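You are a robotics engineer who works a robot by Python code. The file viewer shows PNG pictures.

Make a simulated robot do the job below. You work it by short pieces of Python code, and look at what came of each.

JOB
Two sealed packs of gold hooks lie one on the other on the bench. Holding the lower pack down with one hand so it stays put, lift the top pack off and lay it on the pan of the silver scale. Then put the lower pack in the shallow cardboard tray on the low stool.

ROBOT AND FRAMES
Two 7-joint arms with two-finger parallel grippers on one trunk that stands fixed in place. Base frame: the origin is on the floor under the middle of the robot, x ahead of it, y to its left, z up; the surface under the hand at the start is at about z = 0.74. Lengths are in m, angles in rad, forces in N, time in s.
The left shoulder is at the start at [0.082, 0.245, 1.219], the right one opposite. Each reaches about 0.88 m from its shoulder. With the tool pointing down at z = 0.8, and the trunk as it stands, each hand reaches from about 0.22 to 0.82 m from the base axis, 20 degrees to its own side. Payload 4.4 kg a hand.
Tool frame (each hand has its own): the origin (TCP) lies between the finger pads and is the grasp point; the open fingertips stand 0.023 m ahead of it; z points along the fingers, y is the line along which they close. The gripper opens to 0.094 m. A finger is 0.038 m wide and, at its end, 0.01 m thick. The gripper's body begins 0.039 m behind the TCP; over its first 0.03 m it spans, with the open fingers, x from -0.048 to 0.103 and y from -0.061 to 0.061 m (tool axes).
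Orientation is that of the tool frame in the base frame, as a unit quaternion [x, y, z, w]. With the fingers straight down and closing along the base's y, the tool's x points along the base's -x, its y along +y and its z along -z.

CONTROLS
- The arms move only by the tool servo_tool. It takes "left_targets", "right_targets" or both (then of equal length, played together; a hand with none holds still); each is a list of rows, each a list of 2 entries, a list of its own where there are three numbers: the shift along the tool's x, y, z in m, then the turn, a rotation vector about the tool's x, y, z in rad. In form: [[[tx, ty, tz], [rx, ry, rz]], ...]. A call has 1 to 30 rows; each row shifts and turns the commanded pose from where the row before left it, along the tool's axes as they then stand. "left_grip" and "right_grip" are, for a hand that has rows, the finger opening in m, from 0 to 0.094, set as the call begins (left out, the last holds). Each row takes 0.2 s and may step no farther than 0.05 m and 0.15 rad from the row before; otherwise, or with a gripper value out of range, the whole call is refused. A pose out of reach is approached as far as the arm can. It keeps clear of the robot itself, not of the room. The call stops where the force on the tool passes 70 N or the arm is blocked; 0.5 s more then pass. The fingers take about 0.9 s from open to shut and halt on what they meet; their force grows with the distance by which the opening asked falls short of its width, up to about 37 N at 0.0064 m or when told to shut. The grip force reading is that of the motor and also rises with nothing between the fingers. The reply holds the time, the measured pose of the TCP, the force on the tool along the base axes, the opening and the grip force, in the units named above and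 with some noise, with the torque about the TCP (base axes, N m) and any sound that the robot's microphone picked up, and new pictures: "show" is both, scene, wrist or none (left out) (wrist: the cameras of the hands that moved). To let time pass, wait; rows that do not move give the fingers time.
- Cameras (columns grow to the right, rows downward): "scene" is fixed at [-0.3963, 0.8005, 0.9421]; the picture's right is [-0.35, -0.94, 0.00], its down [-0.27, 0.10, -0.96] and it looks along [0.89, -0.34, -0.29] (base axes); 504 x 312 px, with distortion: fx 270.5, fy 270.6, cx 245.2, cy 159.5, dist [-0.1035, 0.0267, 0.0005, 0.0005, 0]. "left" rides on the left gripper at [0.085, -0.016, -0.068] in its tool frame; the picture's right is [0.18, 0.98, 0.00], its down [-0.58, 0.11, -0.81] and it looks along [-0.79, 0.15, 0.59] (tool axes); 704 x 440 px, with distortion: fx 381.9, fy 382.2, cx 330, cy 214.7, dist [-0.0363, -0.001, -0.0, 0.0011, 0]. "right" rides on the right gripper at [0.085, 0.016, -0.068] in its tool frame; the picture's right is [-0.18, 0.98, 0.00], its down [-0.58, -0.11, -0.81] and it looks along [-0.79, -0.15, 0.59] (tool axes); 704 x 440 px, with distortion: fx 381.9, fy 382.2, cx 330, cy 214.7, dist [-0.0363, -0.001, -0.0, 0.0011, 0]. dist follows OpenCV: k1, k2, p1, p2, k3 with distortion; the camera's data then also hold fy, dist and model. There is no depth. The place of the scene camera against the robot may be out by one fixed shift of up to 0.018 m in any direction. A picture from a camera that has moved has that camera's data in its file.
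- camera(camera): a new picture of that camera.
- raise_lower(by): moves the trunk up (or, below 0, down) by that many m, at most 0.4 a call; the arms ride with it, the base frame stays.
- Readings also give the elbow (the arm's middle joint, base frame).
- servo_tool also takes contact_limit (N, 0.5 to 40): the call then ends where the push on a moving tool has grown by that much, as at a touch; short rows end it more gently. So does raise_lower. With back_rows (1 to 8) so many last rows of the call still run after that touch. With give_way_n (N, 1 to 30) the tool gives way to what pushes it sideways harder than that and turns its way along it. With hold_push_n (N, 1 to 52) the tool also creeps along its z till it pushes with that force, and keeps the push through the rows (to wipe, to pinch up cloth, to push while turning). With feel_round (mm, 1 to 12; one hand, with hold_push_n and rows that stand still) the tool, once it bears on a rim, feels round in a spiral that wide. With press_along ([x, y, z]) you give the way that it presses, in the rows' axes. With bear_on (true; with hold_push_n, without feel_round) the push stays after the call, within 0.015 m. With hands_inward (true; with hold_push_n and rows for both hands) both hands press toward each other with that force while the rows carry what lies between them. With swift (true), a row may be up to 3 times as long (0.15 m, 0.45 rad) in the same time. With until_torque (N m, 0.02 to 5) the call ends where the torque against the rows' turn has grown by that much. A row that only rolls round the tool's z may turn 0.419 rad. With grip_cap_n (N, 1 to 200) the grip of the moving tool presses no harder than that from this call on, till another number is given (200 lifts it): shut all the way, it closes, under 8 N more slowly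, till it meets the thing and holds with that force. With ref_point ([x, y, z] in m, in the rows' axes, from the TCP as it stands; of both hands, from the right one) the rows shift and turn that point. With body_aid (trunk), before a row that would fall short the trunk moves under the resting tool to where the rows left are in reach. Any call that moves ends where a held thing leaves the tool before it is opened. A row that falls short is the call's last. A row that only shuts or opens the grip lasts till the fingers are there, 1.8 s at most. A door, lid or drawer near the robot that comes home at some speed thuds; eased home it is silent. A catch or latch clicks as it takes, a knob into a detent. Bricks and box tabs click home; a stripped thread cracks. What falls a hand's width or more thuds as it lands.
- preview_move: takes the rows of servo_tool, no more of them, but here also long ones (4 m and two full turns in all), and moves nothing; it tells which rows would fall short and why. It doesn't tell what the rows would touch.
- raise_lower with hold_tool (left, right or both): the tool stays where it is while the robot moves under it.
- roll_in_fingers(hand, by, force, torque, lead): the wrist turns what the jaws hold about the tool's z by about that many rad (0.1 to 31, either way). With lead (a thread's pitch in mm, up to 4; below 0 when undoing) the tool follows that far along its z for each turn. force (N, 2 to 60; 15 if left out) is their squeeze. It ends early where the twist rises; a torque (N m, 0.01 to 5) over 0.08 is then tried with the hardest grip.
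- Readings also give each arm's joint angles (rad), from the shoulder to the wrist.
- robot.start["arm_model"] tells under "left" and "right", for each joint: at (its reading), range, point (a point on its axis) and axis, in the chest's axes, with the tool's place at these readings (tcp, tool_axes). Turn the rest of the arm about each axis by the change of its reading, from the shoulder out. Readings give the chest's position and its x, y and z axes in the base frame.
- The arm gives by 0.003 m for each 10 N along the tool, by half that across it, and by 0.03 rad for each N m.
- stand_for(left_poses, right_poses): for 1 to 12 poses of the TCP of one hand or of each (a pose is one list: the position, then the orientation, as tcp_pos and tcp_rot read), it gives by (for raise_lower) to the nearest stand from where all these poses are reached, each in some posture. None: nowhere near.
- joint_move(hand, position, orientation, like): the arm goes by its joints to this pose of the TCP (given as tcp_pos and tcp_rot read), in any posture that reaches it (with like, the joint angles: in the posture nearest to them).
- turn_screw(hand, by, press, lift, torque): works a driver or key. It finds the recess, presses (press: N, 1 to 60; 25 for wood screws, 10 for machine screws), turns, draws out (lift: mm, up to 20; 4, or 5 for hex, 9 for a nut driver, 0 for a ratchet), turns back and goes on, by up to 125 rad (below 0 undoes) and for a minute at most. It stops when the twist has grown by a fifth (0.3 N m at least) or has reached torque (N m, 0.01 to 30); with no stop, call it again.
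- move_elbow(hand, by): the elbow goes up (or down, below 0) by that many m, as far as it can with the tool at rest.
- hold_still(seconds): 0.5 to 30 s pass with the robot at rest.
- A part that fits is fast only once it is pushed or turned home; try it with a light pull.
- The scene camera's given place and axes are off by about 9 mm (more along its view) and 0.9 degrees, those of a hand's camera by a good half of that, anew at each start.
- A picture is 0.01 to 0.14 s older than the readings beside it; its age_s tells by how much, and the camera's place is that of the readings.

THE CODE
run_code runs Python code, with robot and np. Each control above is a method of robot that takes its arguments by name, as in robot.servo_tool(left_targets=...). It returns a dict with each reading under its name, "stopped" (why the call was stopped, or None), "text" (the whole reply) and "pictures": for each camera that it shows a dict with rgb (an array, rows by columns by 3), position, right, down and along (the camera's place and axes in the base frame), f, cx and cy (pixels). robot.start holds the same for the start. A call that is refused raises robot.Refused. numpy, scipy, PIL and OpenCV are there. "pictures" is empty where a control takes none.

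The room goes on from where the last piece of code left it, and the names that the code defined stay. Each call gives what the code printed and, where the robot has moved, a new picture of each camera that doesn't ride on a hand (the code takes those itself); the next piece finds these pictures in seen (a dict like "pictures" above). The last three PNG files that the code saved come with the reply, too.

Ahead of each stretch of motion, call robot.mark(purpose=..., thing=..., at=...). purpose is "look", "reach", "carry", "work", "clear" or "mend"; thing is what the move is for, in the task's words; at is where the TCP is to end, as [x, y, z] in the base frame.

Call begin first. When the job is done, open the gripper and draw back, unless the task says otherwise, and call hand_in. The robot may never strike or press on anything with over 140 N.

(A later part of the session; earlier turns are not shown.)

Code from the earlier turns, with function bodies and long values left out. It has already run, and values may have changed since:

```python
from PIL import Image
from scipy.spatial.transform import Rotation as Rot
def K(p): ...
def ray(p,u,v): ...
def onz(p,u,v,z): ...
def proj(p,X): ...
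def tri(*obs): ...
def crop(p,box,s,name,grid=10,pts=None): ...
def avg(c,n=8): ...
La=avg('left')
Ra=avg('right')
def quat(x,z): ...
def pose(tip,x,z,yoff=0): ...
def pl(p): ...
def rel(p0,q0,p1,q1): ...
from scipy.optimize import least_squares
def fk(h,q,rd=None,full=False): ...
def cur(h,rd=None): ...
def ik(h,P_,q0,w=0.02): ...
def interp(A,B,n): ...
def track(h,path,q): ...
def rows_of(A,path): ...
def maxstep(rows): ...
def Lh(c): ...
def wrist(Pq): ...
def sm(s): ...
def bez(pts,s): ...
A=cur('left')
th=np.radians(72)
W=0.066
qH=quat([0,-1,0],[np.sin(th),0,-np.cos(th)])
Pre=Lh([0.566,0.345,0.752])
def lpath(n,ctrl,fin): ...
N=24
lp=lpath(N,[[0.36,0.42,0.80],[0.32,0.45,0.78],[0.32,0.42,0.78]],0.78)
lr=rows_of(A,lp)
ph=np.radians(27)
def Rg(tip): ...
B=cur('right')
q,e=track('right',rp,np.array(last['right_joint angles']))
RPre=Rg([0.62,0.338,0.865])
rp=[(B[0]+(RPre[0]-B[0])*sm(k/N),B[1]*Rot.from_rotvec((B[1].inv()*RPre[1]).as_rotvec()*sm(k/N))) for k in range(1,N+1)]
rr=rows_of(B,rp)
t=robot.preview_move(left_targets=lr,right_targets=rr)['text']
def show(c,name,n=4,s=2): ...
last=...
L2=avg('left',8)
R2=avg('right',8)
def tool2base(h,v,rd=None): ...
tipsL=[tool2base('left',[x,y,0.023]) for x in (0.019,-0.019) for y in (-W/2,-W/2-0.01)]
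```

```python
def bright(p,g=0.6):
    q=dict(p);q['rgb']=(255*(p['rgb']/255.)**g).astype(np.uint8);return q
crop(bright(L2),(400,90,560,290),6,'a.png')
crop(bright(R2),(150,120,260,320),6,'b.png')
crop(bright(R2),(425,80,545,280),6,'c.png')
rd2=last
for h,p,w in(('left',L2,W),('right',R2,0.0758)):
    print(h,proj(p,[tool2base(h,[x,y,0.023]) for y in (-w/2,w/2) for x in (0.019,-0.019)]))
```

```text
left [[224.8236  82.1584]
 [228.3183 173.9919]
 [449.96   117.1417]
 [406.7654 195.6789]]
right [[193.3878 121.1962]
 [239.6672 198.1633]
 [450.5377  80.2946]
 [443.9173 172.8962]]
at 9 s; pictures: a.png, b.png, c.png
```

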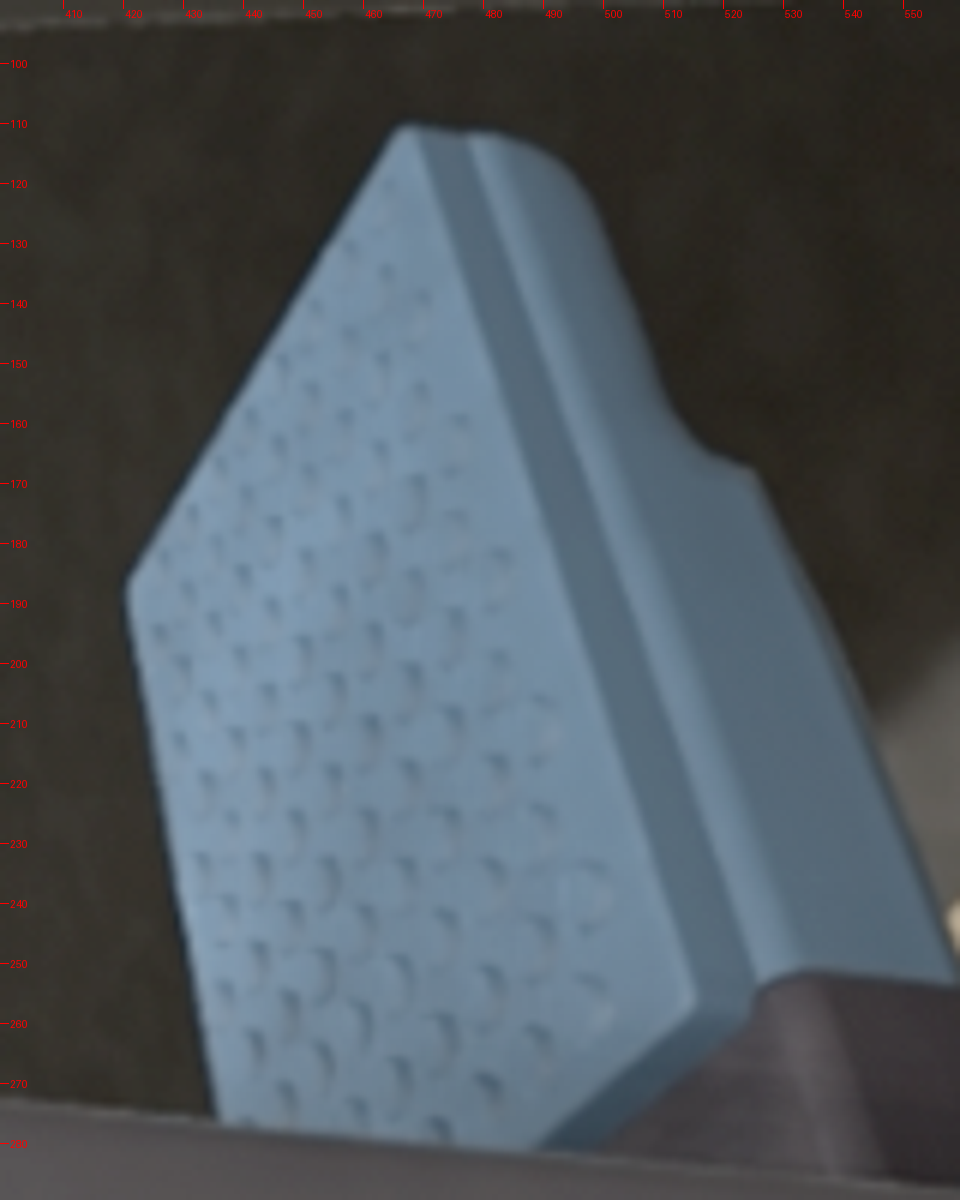

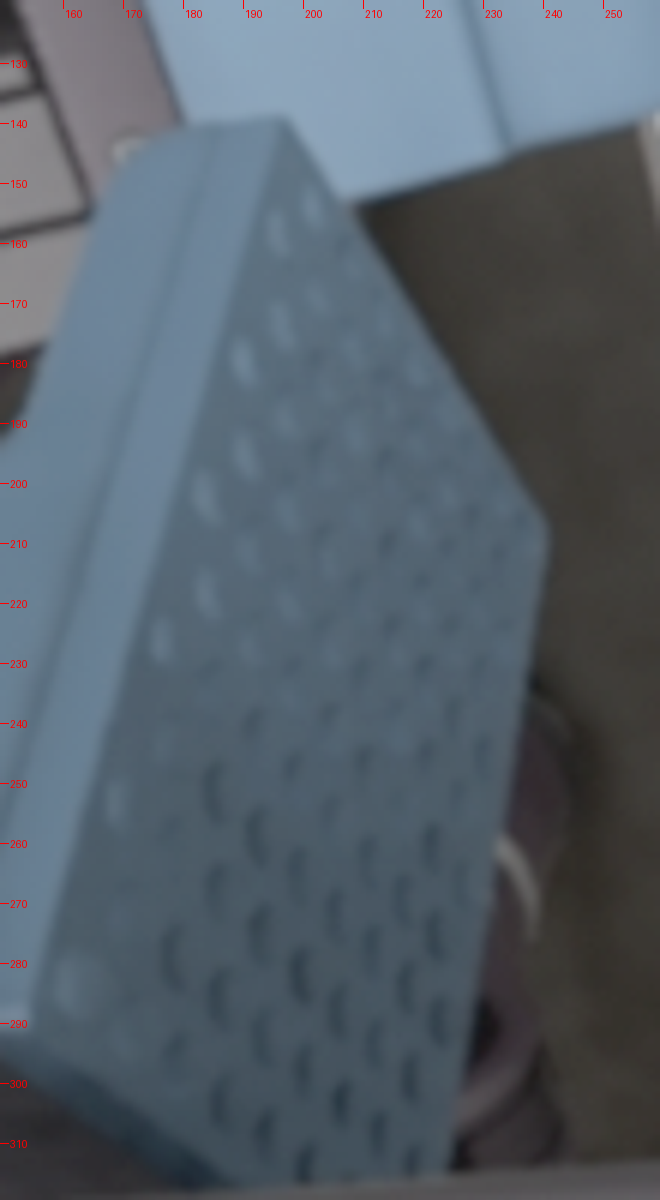

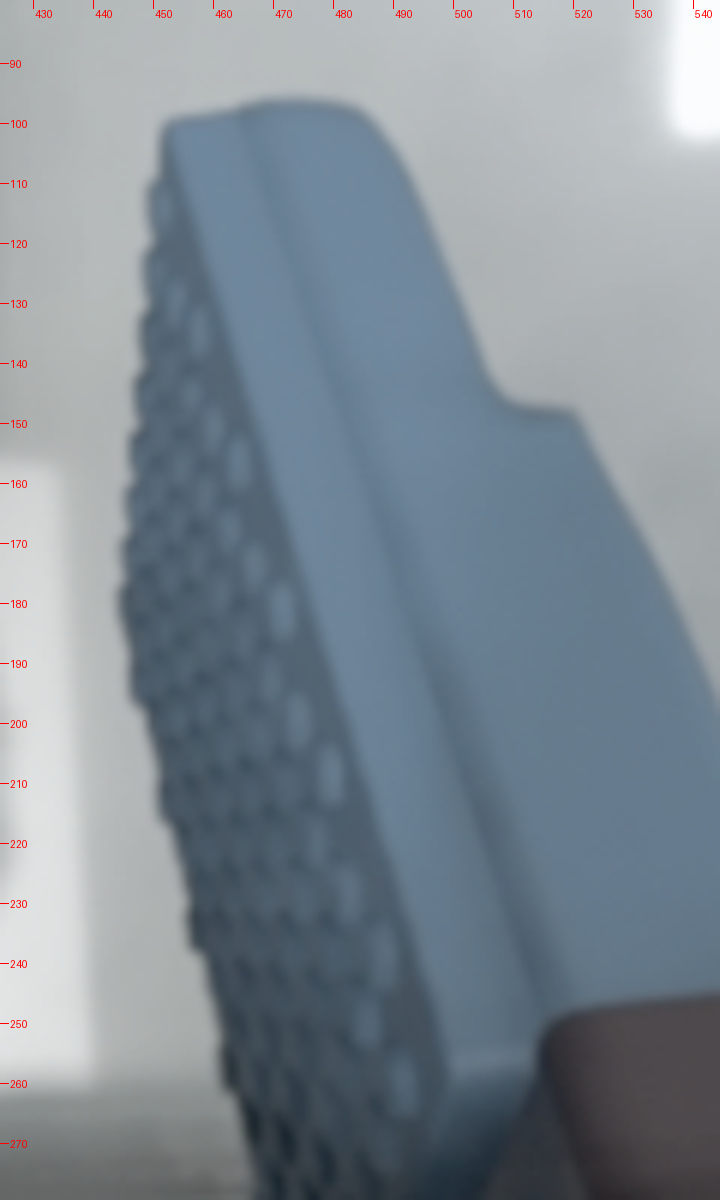

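```python
def corr(p,c):
    # c: shift (camera axes) and turn (camera axes)
    M=np.stack([p['right'],p['down'],p['along']],1)
    U,_,Vt=np.linalg.svd(M);M=U@Vt
    M2=M@Rot.from_rotvec(c[3:]).as_matrix()
    q=dict(p);q['position']=p['position']+M@c[:3];q['right'],q['down'],q['along']=M2.T;return q
def cardpts(c,dx,dy):
    x,y,z,a=c;Rz=Rot.from_euler('z',a)
    return {k:np.array([x,y,z])+Rz.apply([sx*dx/2,sy*dy/2,0]) for k,(sx,sy) in dict(NL=(-1,1),FL=(1,1),FR=(1,-1),NR=(-1,-1)).items()}
def linedist(p,X0,X1,uv):
    o,d=ray(p,*uv);n=np.cross(X0-o,X1-o);n/=np.linalg.norm(n);return (n@d)*382
def res(v,verbose=False):
    cl,cr=v[:6],v[6:12];top=cardpts(v[12:16],v[20],v[21]);low=cardpts(v[16:20],v[20],v[21]);hw,tz,ex,bx=v[22:26]
    la,l2,ra,r2=corr(La,cl),corr(L2,cl),corr(Ra,cr),corr(R2,cr)
    out=[]
    def pt(p,X,uv,s=1): out.extend((proj(p,X)[0]-uv)/s)
    def ln(p,X0,X1,uv,s=1): out.append(linedist(p,X0,X1,uv)/s)
    for k,uv in dict(NR=(199,165.5),NL=(277,175.3),FL=(272.7,210.8),FR=(199.7,202.3)).items(): pt(la,top[k],uv,1.2)
    for k,uv in dict(NL=(275.7,61.8),FL=(403,38.8),FR=(415.7,198.7),NR=(308,210.6)).items(): pt(r2,top[k],uv,1.2)
    pt(ra,top['FR'],(656.3,14.8),2);pt(ra,low['FR'],(643,3.3),2)
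    pt(la,low['NL'],(277.3,160),1.2);ln(la,low['NL'],low['NR'],(203,152.6),1.2)
    pt(r2,low['FL'],(394.8,34.6),1.2);ln(r2,low['FL'],low['NL'],(345,49),1.5)
    pt(l2,low['NL'],(260,135.5),1.5);ln(l2,low['NL'],low['NR'],(267.5,0),1.5);ln(l2,low['NL'],low['FL'],(246,97),1.5)
    ln(l2,top['NL'],top['NR'],(185,0),1.5);ln(l2,top['NL'],top['NR'],(195,98),1.5)
    w=0.0661/2+ex
    pt(l2,tool2base('left',[hw,-w,tz],rd2),(242,72.5),1.5);pt(l2,tool2base('left',[hw,w,tz],rd2),(466.5,110),1.5);pt(l2,tool2base('left',[-hw,w,tz],rd2),(420.3,187),1.5)
    w=0.0758/2+ex
    pt(r2,tool2base('right',[hw,-w,tz],rd2),(197.3,139),1.5);pt(r2,tool2base('right',[-hw,-w,tz],rd2),(241.5,207.5),1.5);pt(r2,tool2base('right',[hw,w,tz],rd2),(451.5,99.5),1.5)
    w=0.0661/2+ex+0.008
    pt(r2,tool2base('left',[hw,-w,tz],rd2),(267.5,135),2.5);pt(r2,tool2base('left',[-hw,-w,tz],rd2),(252.5,72),2.5)
    E0=np.array([bx,0.2,v[18]-0.001]);E1=np.array([bx,0.5,v[18]-0.001])
    ln(la,E0,E1,(200,133.5),1.5);ln(la,E0,E1,(300,147),1.5);ln(r2,E0,E1,(229,20),2);ln(r2,E0,E1,(283,230),2);ln(l2,E0,E1,(301,0),2);ln(l2,E0,E1,(279,170),2)
    if verbose: print(np.round(out,1))
    out.extend(cl[:3]/0.004);out.extend(cl[3:]/0.007);out.extend(cr[:3]/0.004);out.extend(cr[3:]/0.007)
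    out.extend([(hw-0.019)/0.001,(tz-0.023)/0.001,ex/0.001])
    return np.array(out)
v0=np.r_[np.zeros(12),0.619,0.32,0.76,0,0.619,0.32,0.74,0.04,0.07,0.092,0.019,0.023,0,0.553]
s=least_squares(res,v0,x_scale=0.01);v=s.x;res(v,True)
sd=np.sqrt(np.diag(np.linalg.inv(s.jac.T@s.jac)))
print('cl',v[:6],'cr',v[6:12]);print('top',v[12:16],sd[12:16]);print('low',v[16:20],sd[16:20]);print(v[20:],sd[20:])
CL,CR=v[:6],v[6:12]
top=cardpts(v[12:16],v[20],v[21]);low=cardpts(v[16:20],v[20],v[21]);print(top,low,sep='\n')
l2,r2=corr(L2,CL),corr(R2,CR)
print('bubble top corner NL',tri((l2,129,95),(r2,297,80)))
print('bubble base far',[onz(r2,*uv,v[14]) for uv in [(388,70),(393,130),(398,190),(340,67)]])
```

```text
[-2.2 -0.4  0.4  0.2  0.4 -0.1  1.  -0.   0.1 -0.2  0.3  0.4 -0.1 -0.5
 -0.2 -0.1  0.3 -0.1  0.2  0.1  0.1 -0.1  0.1 -0.   0.7 -1.1  0.2  0.1
  0.8 -1.   0.1 -0.   0.1  0.3 -0.4 -0.1  0.5  0.2  0.2 -0.4 -0.3  0.8
 -0.2 -0.3  0.2  0.2  0.2  0.5  0.1 -0.1 -0.1  0.2 -0.3  0.3]
cl [-0.0048  0.0035 -0.0008  0.0035 -0.0006 -0.0039] cr [-0.0011 -0.0041 -0.0025  0.0009  0.0032  0.0042]
top [ 0.6198  0.3207  0.7635 -0.0029] [0.0005 0.0006 0.0008 0.0063]
low [0.6196 0.3205 0.741  0.0514] [0.0007 0.0007 0.0006 0.013 ]
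[0.0698 0.0928 0.0184 0.0232 0.0004 0.5573] [0.0007 0.0007 0.0003 0.0007 0.0005 0.001 ]
{'NL': array([0.5851, 0.3672, 0.7635]), 'FL': array([0.6548, 0.367 , 0.7635]), 'FR': array([0.6546, 0.2742, 0.7635]), 'NR': array([0.5848, 0.2744, 0.7635])}
{'NL': array([0.5823, 0.365 , 0.741 ]), 'FL': array([0.652 , 0.3686, 0.741 ]), 'FR': array([0.6568, 0.2759, 0.741 ]), 'NR': array([0.5871, 0.2723, 0.741 ])}
bubble top corner NL (array([0.5994, 0.3574, 0.7856]), [np.float64(0.0009710177361883072), np.float64(0.0009710177361884013)])
bubble base far [array([0.6453, 0.353 , 0.7635]), array([0.6447, 0.3195, 0.7635]), array([0.6442, 0.2812, 0.7635]), array([0.6196, 0.3586, 0.7635])]
at 9 s; pictures: none, as the robot has not moved
```

```python
cmd={'left':Pre,'right':RPre}
yaw=0.045
def Lh2(c):
    Rz=Rot.from_euler('z',yaw)
    return pose(c,Rz.apply([0,-1,0]),Rz.apply([np.sin(th),0,-np.cos(th)]),-W/2)
lp=[Lh([0.572,0.343,0.7485])]
lp+=interp(lp[0],Lh2([0.581,0.338,0.7465]),2)
lp+=interp(lp[-1],Lh2([0.5888,0.335,0.746]),2)
Rgrasp=Rg([0.6198,0.3297,0.7745])
Rhov=Rg([0.6198,0.331,0.812])
rp=interp(cmd['right'],Rhov,len(lp))
lr=rows_of(cmd['left'],lp);rr=rows_of(cmd['right'],rp)
print(robot.preview_move(right_targets=rows_of(cmd['right'],[Rhov,Rgrasp]))['text'])
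t=robot.preview_move(left_targets=lr,right_targets=rr)['text'];print(t)
if t.startswith('every row'):
    robot.mark(purpose='reach',thing='lower pack (its near margin)',at=[float(v) for v in lp[-1][0]])
    last=robot.servo_tool(left_targets=lr,right_targets=rr,right_grip=0.07)
    cmd={'left':lp[-1],'right':rp[-1]}
    print(last['text']);print(cmd['left'][0],cmd['right'][0]);print('tip',tool2base('left',[0,-W/2,0.023]))
    L3=corr(avg('left',6),CL);R3=corr(avg('right',6),CR)
    crop(L3,(100,0,340,240),5,'a.png',pts=proj(L3,list(low.values())+list(top.values())))
    crop(R3,(0,0,704,440),2,'b.png',grid=50,pts=proj(R3,list(low.values())+list(top.values())))
```

```text
every row is in reach
every row is in reach
time: 11.5
left_tcp_pos: [0.5554, 0.3327, 0.7202]
left_tcp_rot: [0.586, -0.561, 0.405, -0.422]
left_wrist_force: [0.0, 0.9, -0.2]
left_wrist_torque: [-0.01, 0.0, -0.01]
left_grip_width: 0.0661
left_finger_force: 0.1
left_joint angles: [0.26, 0.141, 0.321, 2.47, 0.267, -0.709, 1.559]
left_elbow: [0.0712, 0.3037, 0.6674]
right_tcp_pos: [0.6191, 0.3216, 0.8325]
right_tcp_rot: [0.688, 0.688, 0.163, -0.165]
right_wrist_force: [0.2, 0.1, 0.1]
right_wrist_torque: [0.0, -0.01, 0.0]
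right_grip_width: 0.0701
right_finger_force: 0.1
right_joint angles: [2.297, 0.208, -1.342, 1.36, -1.714, 1.108, 0.082]
right_elbow: [0.6148, -0.099, 0.9776]
left joints allow a turn about the tool's z of: [6.283, -0.175]
right joints allow a turn about the tool's z of: [2.967, -2.967]
trunk travel left (down, up): [-0.03, 0.359]
chest position: [0.2154, -0.0007, 1.0199]
chest axes: [[0.7012, -0.0001, -0.7129], [0.0, 1.0, -0.0002], [0.7129, 0.0001, 0.7012]]
[0.5568 0.3336 0.7217] [0.6198 0.3206 0.8325]
tip [0.5876 0.3341 0.7442]
at 11 s; pictures: scene, a.png, b.png
```

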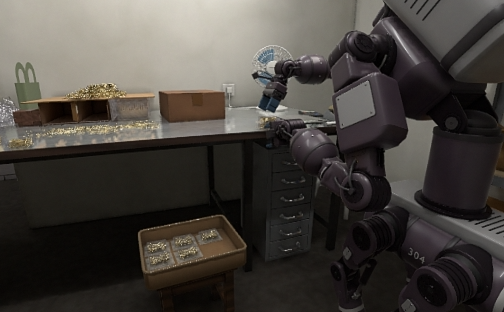

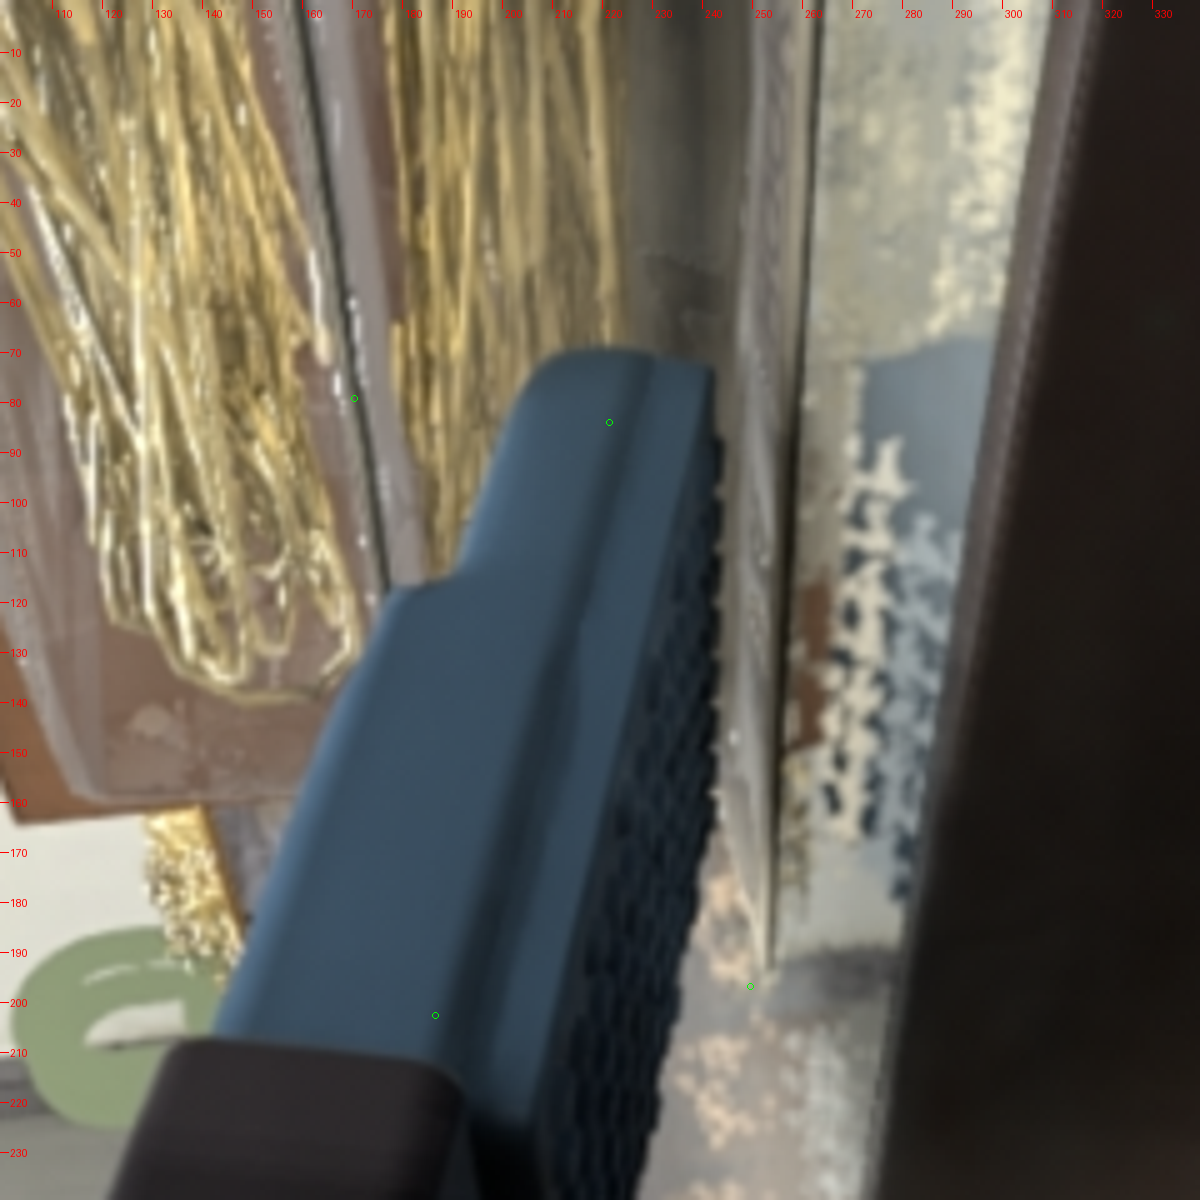

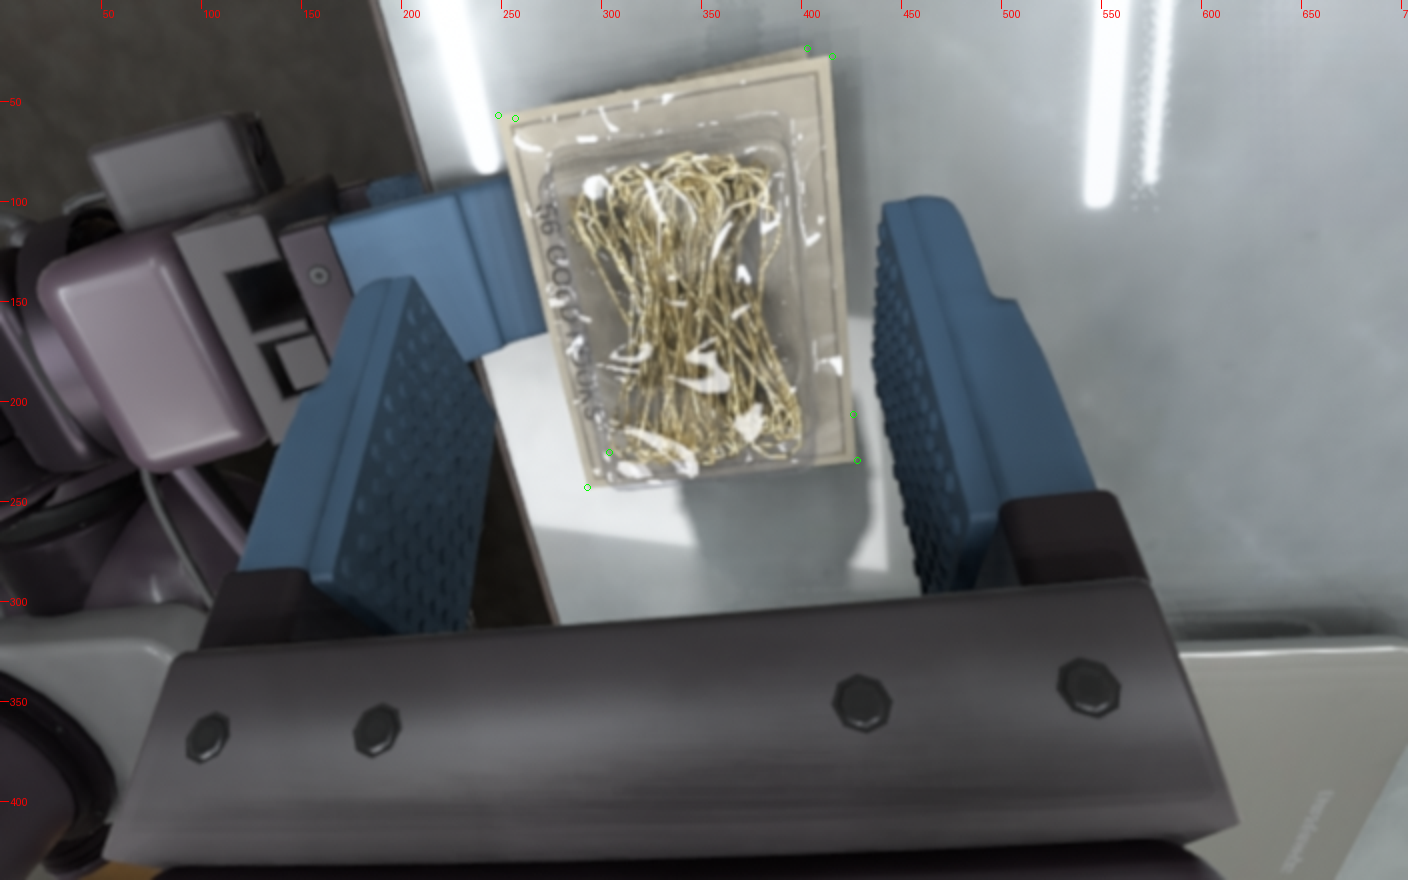

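```python
print('step R2',[onz(r2,*uv,0.768) for uv in [(217,82),(233.5,143.5)]],'tip',tool2base('left',[0,-W/2,0.023],rd2))
print('step R3',[onz(R3,*uv,0.7615) for uv in [(228,96),(251,171)]],'tip',tool2base('left',[0,-W/2,0.023]))
print('top',[onz(R3,*uv,0.7635) for uv in [(249.5,56.5),(414,27),(427,229.5),(294,242.5)]])
print('lowNL',tri((l2,260,135.5),(L3,254,193)),[onz(L3,254,193,z) for z in (0.739,0.740,0.741)])
o,d=ray(L3,254,193);print([o+d*(y-o[1])/d[1] for y in (0.364,0.365,0.366)])
o,d=ray(l2,260,135.5);print([o+d*(y-o[1])/d[1] for y in (0.364,0.365,0.366)])
```

```text
step R2 [array([0.5504, 0.3626, 0.768 ]), array([0.5499, 0.3267, 0.768 ])] tip [0.5664 0.3445 0.7506]
step R3 [array([0.5708, 0.3529, 0.7615]), array([0.572 , 0.3164, 0.7615])] tip [0.5876 0.3341 0.7442]
top [array([0.5855, 0.3675, 0.7635]), array([0.6542, 0.3674, 0.7635]), array([0.654 , 0.2744, 0.7635]), array([0.5852, 0.2749, 0.7635])]
lowNL (array([0.5881, 0.3706, 0.7388]), [np.float64(0.0008190779822150405), np.float64(0.0008190779822151477)]) [array([0.5839, 0.3651, 0.739 ]), array([0.5799, 0.3595, 0.74  ]), array([0.5758, 0.3539, 0.741 ])]
[array([0.5831, 0.364 , 0.7392]), array([0.5838, 0.365 , 0.739 ]), array([0.5846, 0.366 , 0.7388])]
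[array([0.5813, 0.364 , 0.7413]), array([0.5824, 0.365 , 0.7411]), array([0.5834, 0.366 , 0.7408])]
at 11 s; pictures: none, as the robot has not moved
```

```python
tgt=Lh2([0.5910,0.335,0.7445])
robot.mark(purpose='work',thing='lower pack (hold it down)',at=[0.558,0.333,0.717])
last=robot.servo_tool(left_targets=rows_of(cmd['left'],[tgt]));cmd['left']=tgt
print('tip',tool2base('left',[0,-W/2,0.023]),last['left_wrist_force'],last['stopped'])
dn=[float(x) for x in cmd['left'][1].inv().apply([0,0,-1])]
Z=[[0,0,0],[0,0,0]]
last=robot.servo_tool(left_targets=[Z]*5,hold_push_n=8,press_along=dn,bear_on=True)
print(last['text']);print('tip',tool2base('left',[0,-W/2,0.023]))
L4=corr(avg('left',6),CL);R4=corr(avg('right',6),CR)
crop(L4,(100,0,340,240),5,'a.png',pts=proj(L4,list(low.values())+list(top.values())))
crop(R4,(0,0,704,440),2,'b.png',grid=50,pts=proj(R4,list(low.values())+list(top.values())))
```

```text
tip [0.5913 0.3348 0.7425] [-0.4, -0.3, 0.2] None
time: 13.2
left_tcp_pos: [0.5592, 0.3329, 0.7155]
left_tcp_rot: [0.583, -0.559, 0.408, -0.425]
left_wrist_force: [1.2, 0.6, 8.5]
left_mean force: [0.98, 0.77, 6.11]
left_still pressing with: 8
left_wrist_torque: [-0.03, -0.22, 0.02]
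left_grip_width: 0.067
left_finger_force: 3.7
left_joint angles: [0.265, 0.14, 0.319, 2.456, 0.267, -0.686, 1.553]
left_elbow: [0.0704, 0.3001, 0.668]
right_tcp_pos: [0.6189, 0.3214, 0.8322]
right_tcp_rot: [0.688, 0.688, 0.162, -0.166]
right_wrist_force: [-0.4, -0.7, -0.2]
right_mean force: [-0.17, -0.02, -0.19]
right_wrist_torque: [-0.03, 0.03, 0.02]
right_grip_width: 0.0701
right_finger_force: 0.0
right_joint angles: [2.297, 0.208, -1.342, 1.358, -1.714, 1.108, 0.082]
right_elbow: [0.6102, -0.0988, 0.9801]
left joints allow a turn about the tool's z of: [6.283, -0.175]
trunk travel left (down, up): [-0.03, 0.359]
chest position: [0.2143, 0.0003, 1.0198]
chest axes: [[0.7014, 0.0001, -0.7127], [0.0, 1.0, 0.0002], [0.7127, -0.0001, 0.7014]]
tip [0.5912 0.3342 0.7399]
at 13 s; pictures: scene, a.png, b.png
```

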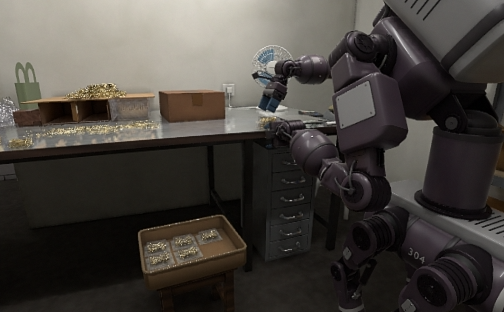

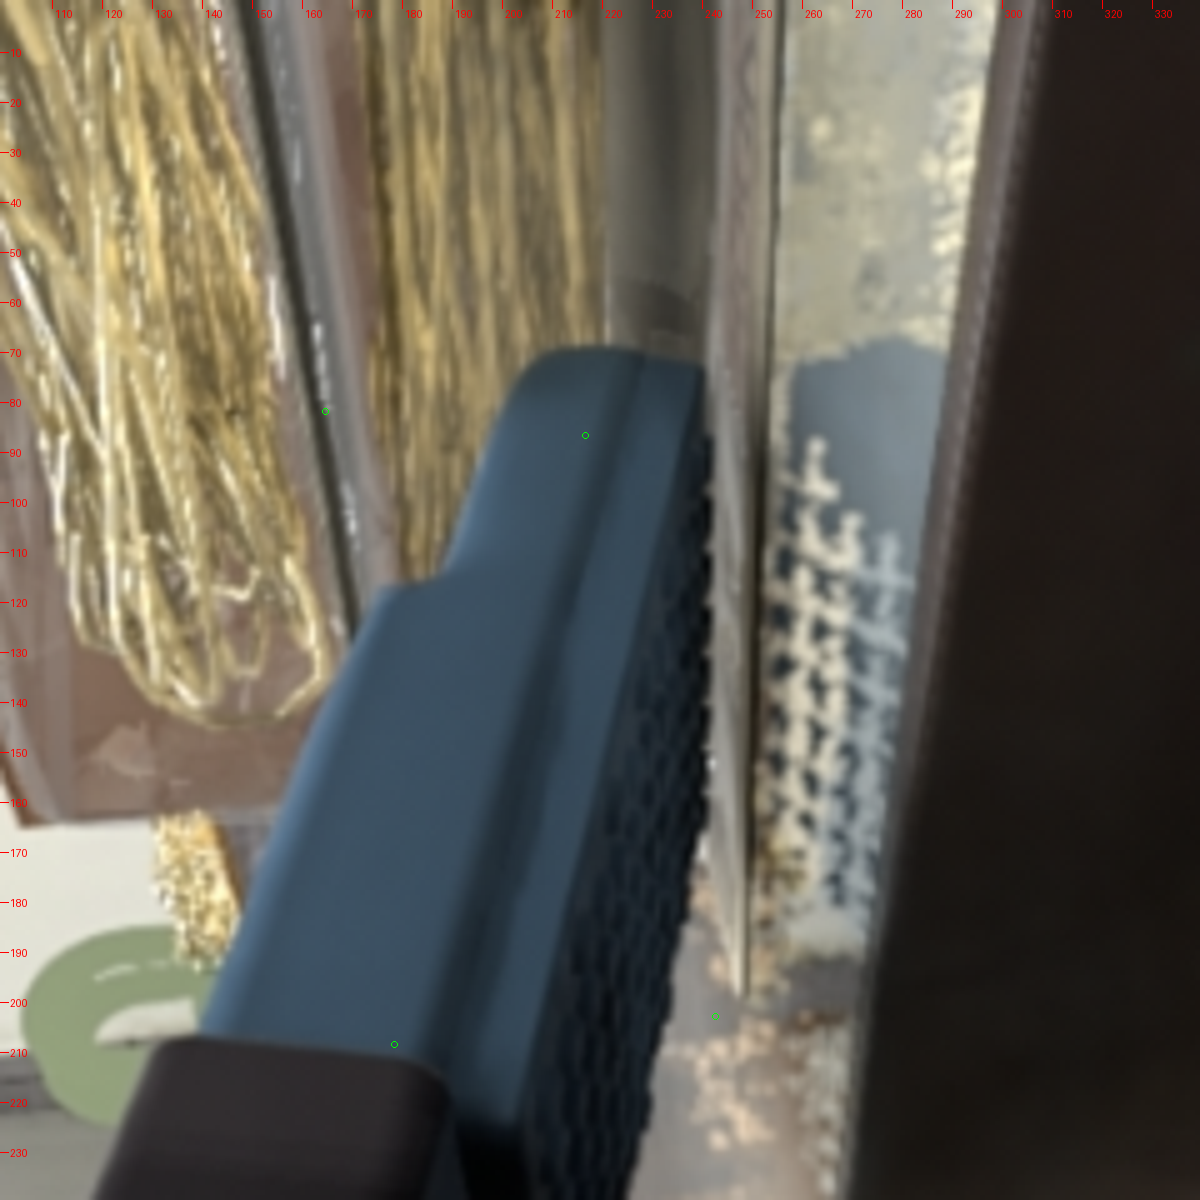

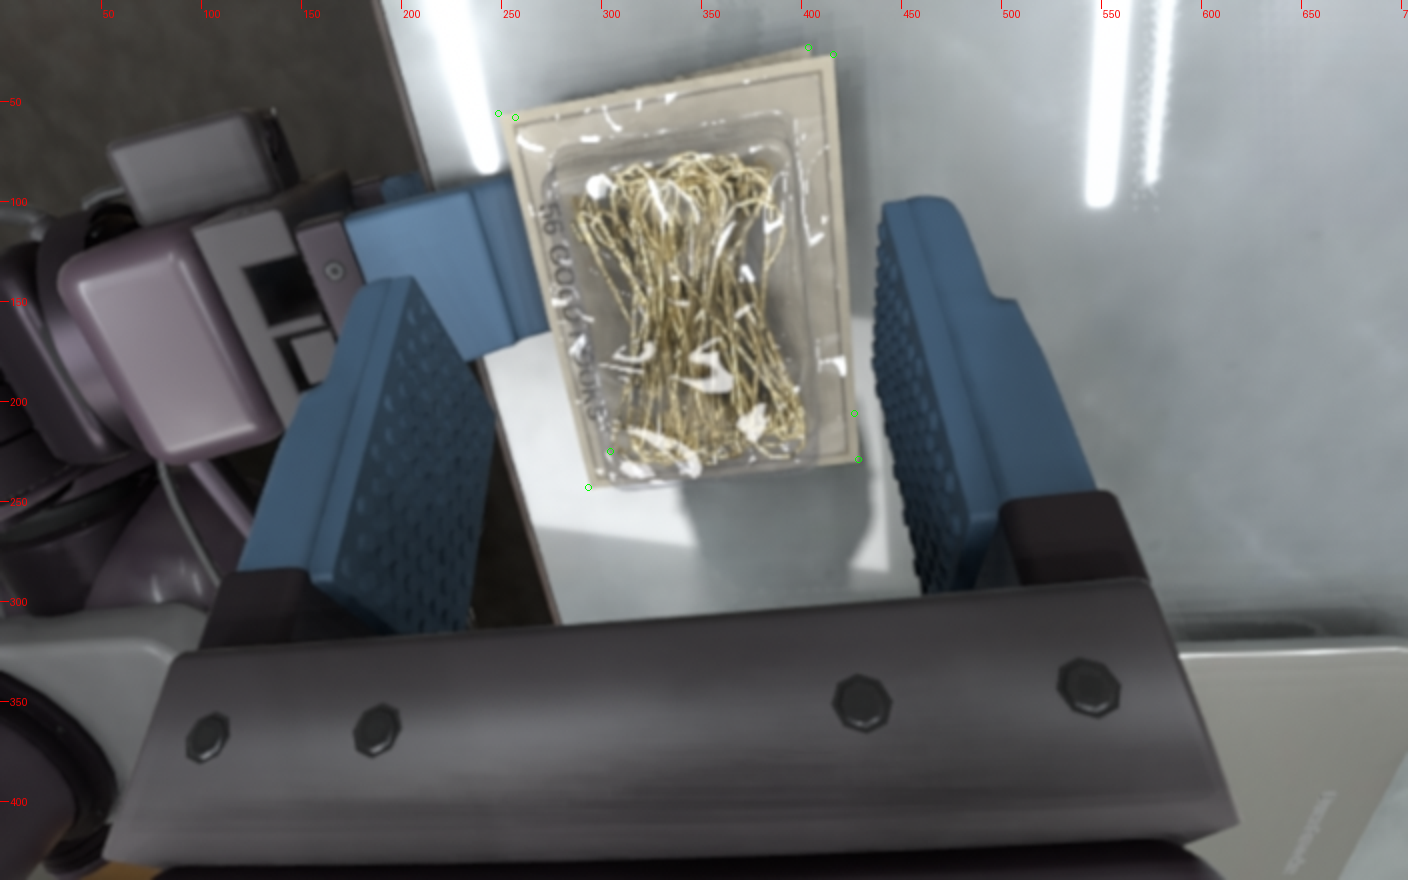

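```python
Rgrasp=Rg([0.6207,0.3295,0.7742])
robot.mark(purpose='reach',thing='top pack',at=[float(v) for v in Rgrasp[0]])
rp=interp(cmd['right'],Rgrasp,4)
last=robot.servo_tool(right_targets=rows_of(cmd['right'],rp),contact_limit=4)
cmd['right']=Rgrasp
print(last['text']);print('tip',tool2base('right',[0,0,0.023]))
if last['stopped'] is None:
    last=robot.servo_tool(right_targets=[Z],right_grip=0.0,grip_cap_n=12)
    print(last['text'])
L5=corr(avg('left',4),CL);R5=corr(avg('right',4),CR)
crop(L5,(0,0,340,240),4,'a.png',grid=20,pts=proj(L5,list(low.values())+list(top.values())))
crop(R5,(0,0,704,440),2,'b.png',grid=50,pts=proj(R5,list(low.values())+list(top.values())))
```

```text
time: 15.2
left_tcp_pos: [0.5591, 0.3329, 0.7154]
left_tcp_rot: [0.583, -0.559, 0.409, -0.426]
left_wrist_force: [-0.7, -1.5, 8.4]
left_still pressing with: 8
left_wrist_torque: [0.03, -0.24, -0.03]
left_grip_width: 0.067
left_finger_force: 3.7
left_joint angles: [0.264, 0.14, 0.319, 2.454, 0.269, -0.684, 1.552]
left_elbow: [0.0733, 0.2989, 0.6668]
right_tcp_pos: [0.6188, 0.3177, 0.7963]
right_tcp_rot: [0.688, 0.688, 0.163, -0.165]
right_wrist_force: [0.4, 0.1, 0.5]
right_wrist_torque: [0.0, 0.01, 0.05]
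right_grip_width: 0.0701
right_finger_force: 0.0
right_joint angles: [2.246, 0.202, -1.377, 1.351, -1.756, 1.066, 0.075]
right_elbow: [0.6125, -0.0999, 0.9605]
right joints allow a turn about the tool's z of: [3.142, -2.967]
trunk travel left (down, up): [-0.03, 0.359]
chest position: [0.2153, -0.0002, 1.02]
chest axes: [[0.7015, 0.0003, -0.7126], [0.0, 1.0, 0.0004], [0.7126, -0.0003, 0.7015]]
tip [0.6187 0.3281 0.7758]
time: 17.2
left_tcp_pos: [0.5592, 0.3331, 0.7154]
left_tcp_rot: [0.582, -0.559, 0.409, -0.426]
left_wrist_force: [0.4, -0.2, 8.5]
left_mean force: [-0.36, -0.99, 8.09]
left_still pressing with: 8
left_wrist_torque: [0.04, -0.27, -0.06]
left_grip_width: 0.067
left_finger_force: 3.2
left_joint angles: [0.264, 0.141, 0.319, 2.454, 0.271, -0.682, 1.552]
left_elbow: [0.0733, 0.2989, 0.6668]
right_tcp_pos: [0.6182, 0.3184, 0.7963]
right_tcp_rot: [0.688, 0.687, 0.165, -0.165]
right_wrist_force: [0.0, -0.8, -0.8]
right_mean force: [-0.04, -0.01, 0.09]
right_wrist_torque: [-0.02, 0.0, -0.01]
right_grip_width: 0.0499
right_finger_force: 10.8
right_joint angles: [2.246, 0.202, -1.377, 1.351, -1.759, 1.065, 0.077]
right_elbow: [0.6102, -0.1014, 0.9591]
right joints allow a turn about the tool's z of: [3.142, -2.967]
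trunk travel left (down, up): [-0.03, 0.359]
chest position: [0.2153, -0.0, 1.02]
chest axes: [[0.7015, 0.0002, -0.7127], [0.0, 1.0, 0.0002], [0.7127, -0.0002, 0.7015]]
at 17 s; pictures: scene, a.png, b.png
```

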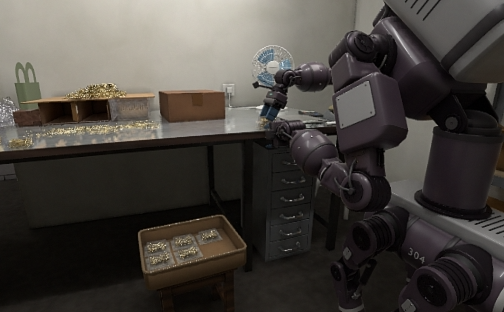

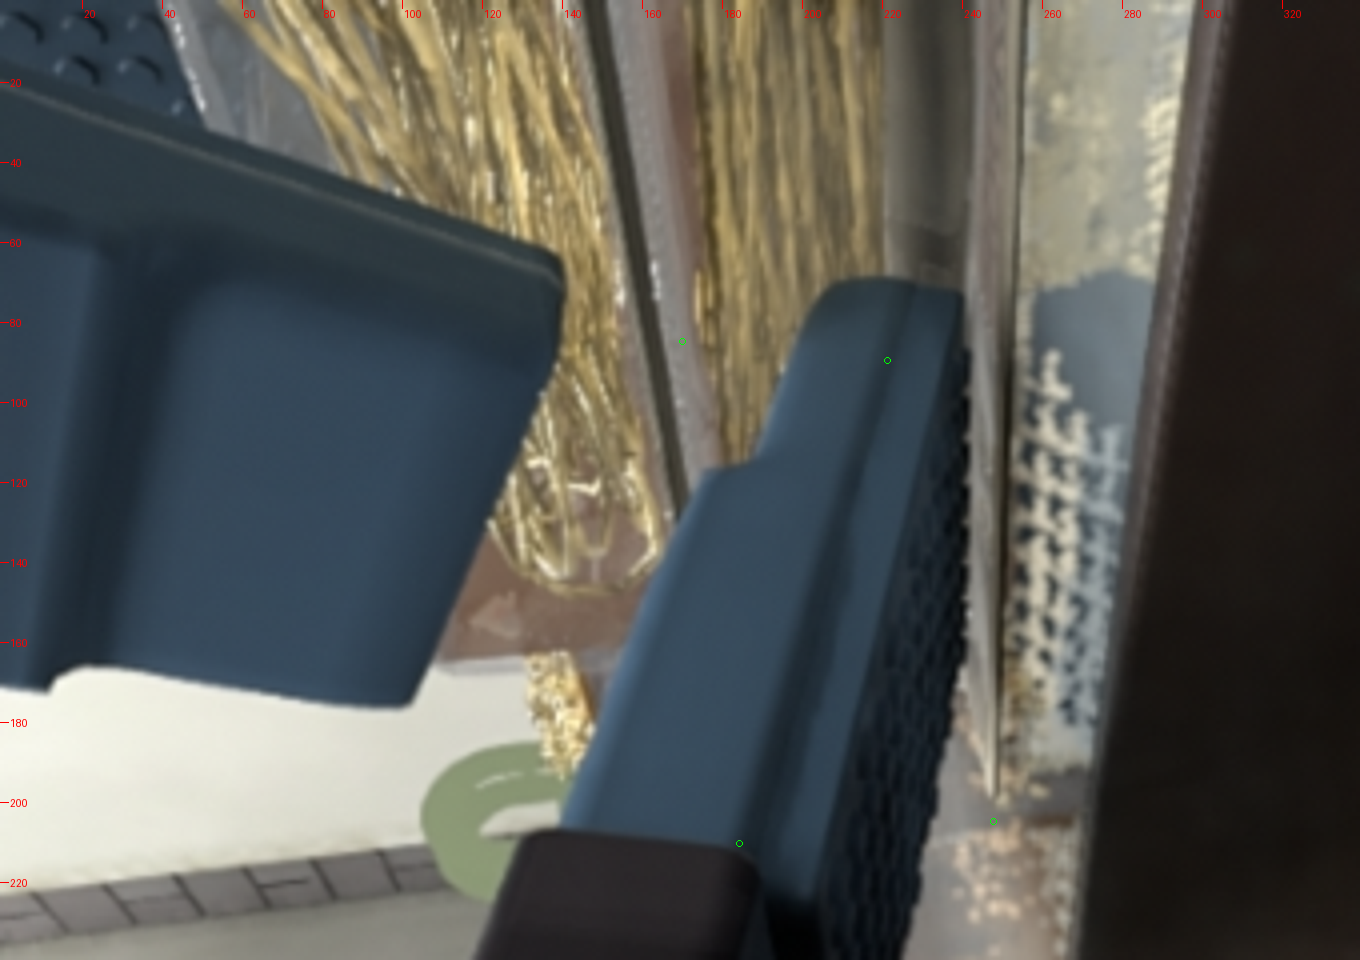

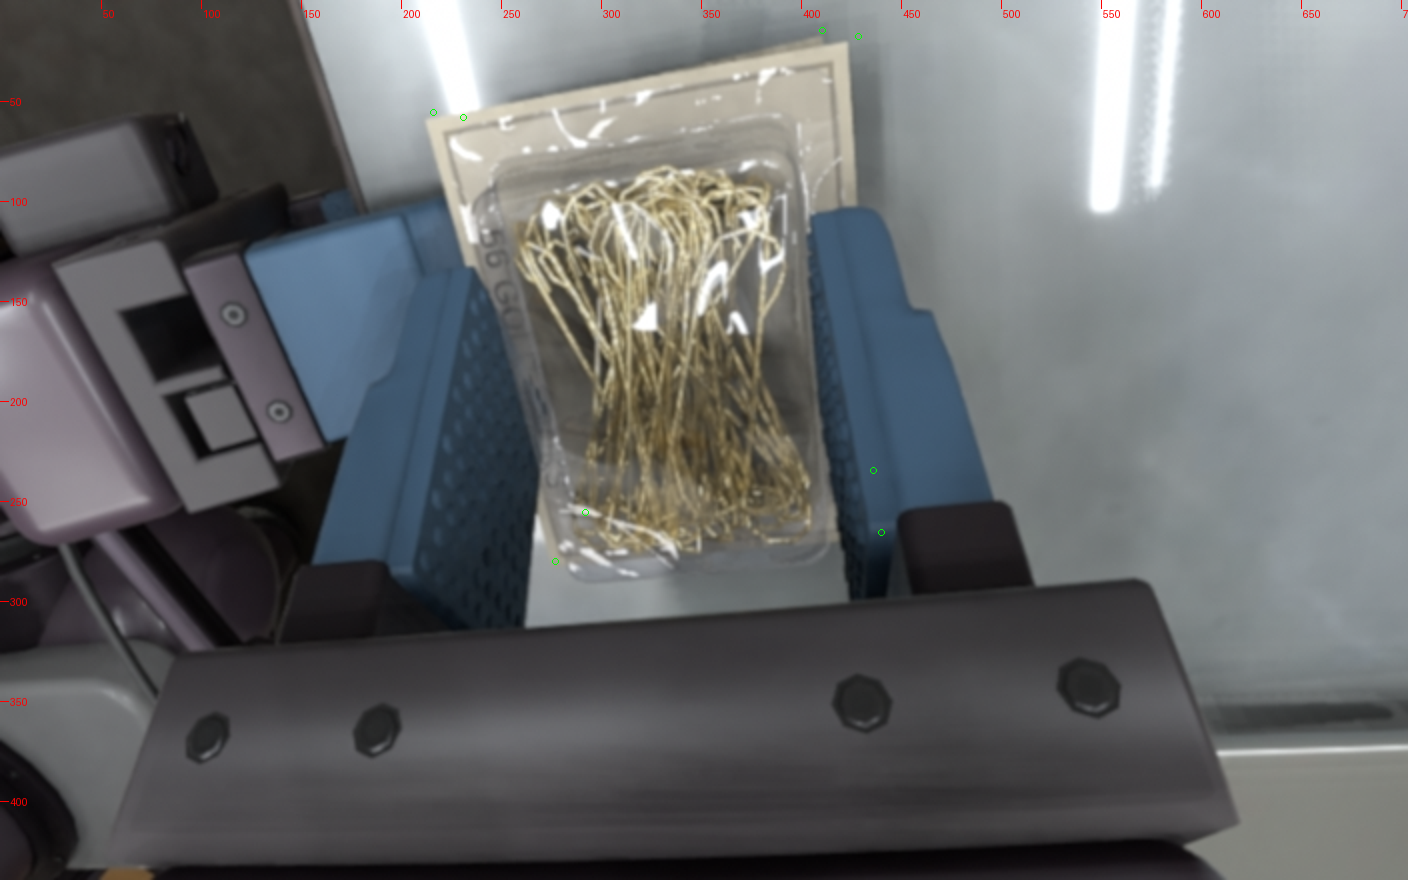

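```python
rdG=last
la,ra=corr(La,CL),corr(Ra,CR)
print('T button',tri((la,15,160),(ra,382,14)))
for z in (0.75,0.755):
    print('scale',z,[onz(ra,*uv,z)[:2] for uv in [(347,5),(357,150),(375,178),(470,171),(562,0),(530,100),(382,14),(415,24),(490,17)]])
    print('  r2',[onz(r2,*uv,z)[:2] for uv in [(359,303),(380,285),(640,278),(657,295),(622,395)]])
def shifted(Pq,d): return (Pq[0]+np.array(d,float),Pq[1])
rp=[shifted(cmd['right'],[0,-0.0,dz]) for dz in (0.002,0.005,0.010,0.018,0.028)]+[shifted(cmd['right'],[0.001,-0.003,0.038])]
robot.mark(purpose='carry',thing='top pack',at=[float(v) for v in rp[-1][0]])
last=robot.servo_tool(right_targets=rows_of(cmd['right'],rp));cmd['right']=rp[-1]
print(last['text'])
L6=corr(avg('left',4),CL);R6=corr(avg('right',4),CR)
crop(L6,(0,0,340,240),4,'a.png',grid=20,pts=proj(L6,list(low.values())))
crop(R6,(0,0,704,440),2,'b.png',grid=50,pts=proj(R6,list(low.values())))
```

```text
T button (array([0.6198, 0.0625, 0.7597]), [np.float64(0.00022270671340849233), np.float64(0.00022270671340858593)])
scale 0.75 [array([0.6127, 0.0368]), array([0.769 , 0.0244]), array([0.8188, 0.0397]), array([0.8278, 0.1512]), array([0.6383, 0.2032]), array([0.7339, 0.1989]), array([0.6248, 0.0631]), array([0.6378, 0.0889]), array([0.6427, 0.1487])]
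  r2 [array([0.6061, 0.1829]), array([0.6243, 0.1986]), array([0.8108, 0.1835]), array([0.826 , 0.1661]), array([0.8208, 0.0554])]
scale 0.755 [array([0.6104, 0.0369]), array([0.7642, 0.0247]), array([0.8132, 0.0398]), array([0.822 , 0.1495]), array([0.6356, 0.2006]), array([0.7296, 0.1965]), array([0.6223, 0.0629]), array([0.6351, 0.0883]), array([0.6399, 0.1471])]
  r2 [array([0.6068, 0.1871]), array([0.6246, 0.2025]), array([0.8071, 0.1877]), array([0.822 , 0.1706]), array([0.8169, 0.0623])]
time: 19.4
left_tcp_pos: [0.5593, 0.3332, 0.7154]
left_tcp_rot: [0.582, -0.559, 0.409, -0.426]
left_wrist_force: [-0.3, 0.2, 8.1]
left_still pressing with: 8
left_wrist_torque: [0.02, -0.25, -0.02]
left_grip_width: 0.067
left_finger_force: 3.7
left_joint angles: [0.262, 0.141, 0.318, 2.45, 0.271, -0.681, 1.552]
left_elbow: [0.0733, 0.2989, 0.6668]
right_tcp_pos: [0.6204, 0.3165, 0.8327]
right_tcp_rot: [0.688, 0.687, 0.165, -0.165]
right_wrist_force: [0.0, -0.1, 0.6]
right_wrist_torque: [-0.02, 0.0, 0.04]
right_grip_width: 0.0499
right_finger_force: 9.9
right_joint angles: [2.297, 0.227, -1.353, 1.374, -1.71, 1.098, 0.082]
right_elbow: [0.6169, -0.1029, 0.9814]
right joints allow a turn about the tool's z of: [2.967, -2.967]
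trunk travel left (down, up): [-0.03, 0.359]
chest position: [0.2144, -0.0002, 1.0199]
chest axes: [[0.703, 0.0002, -0.7112], [0.0, 1.0, 0.0002], [0.7112, -0.0002, 0.703]]
at 19 s; pictures: scene, a.png, b.png
```

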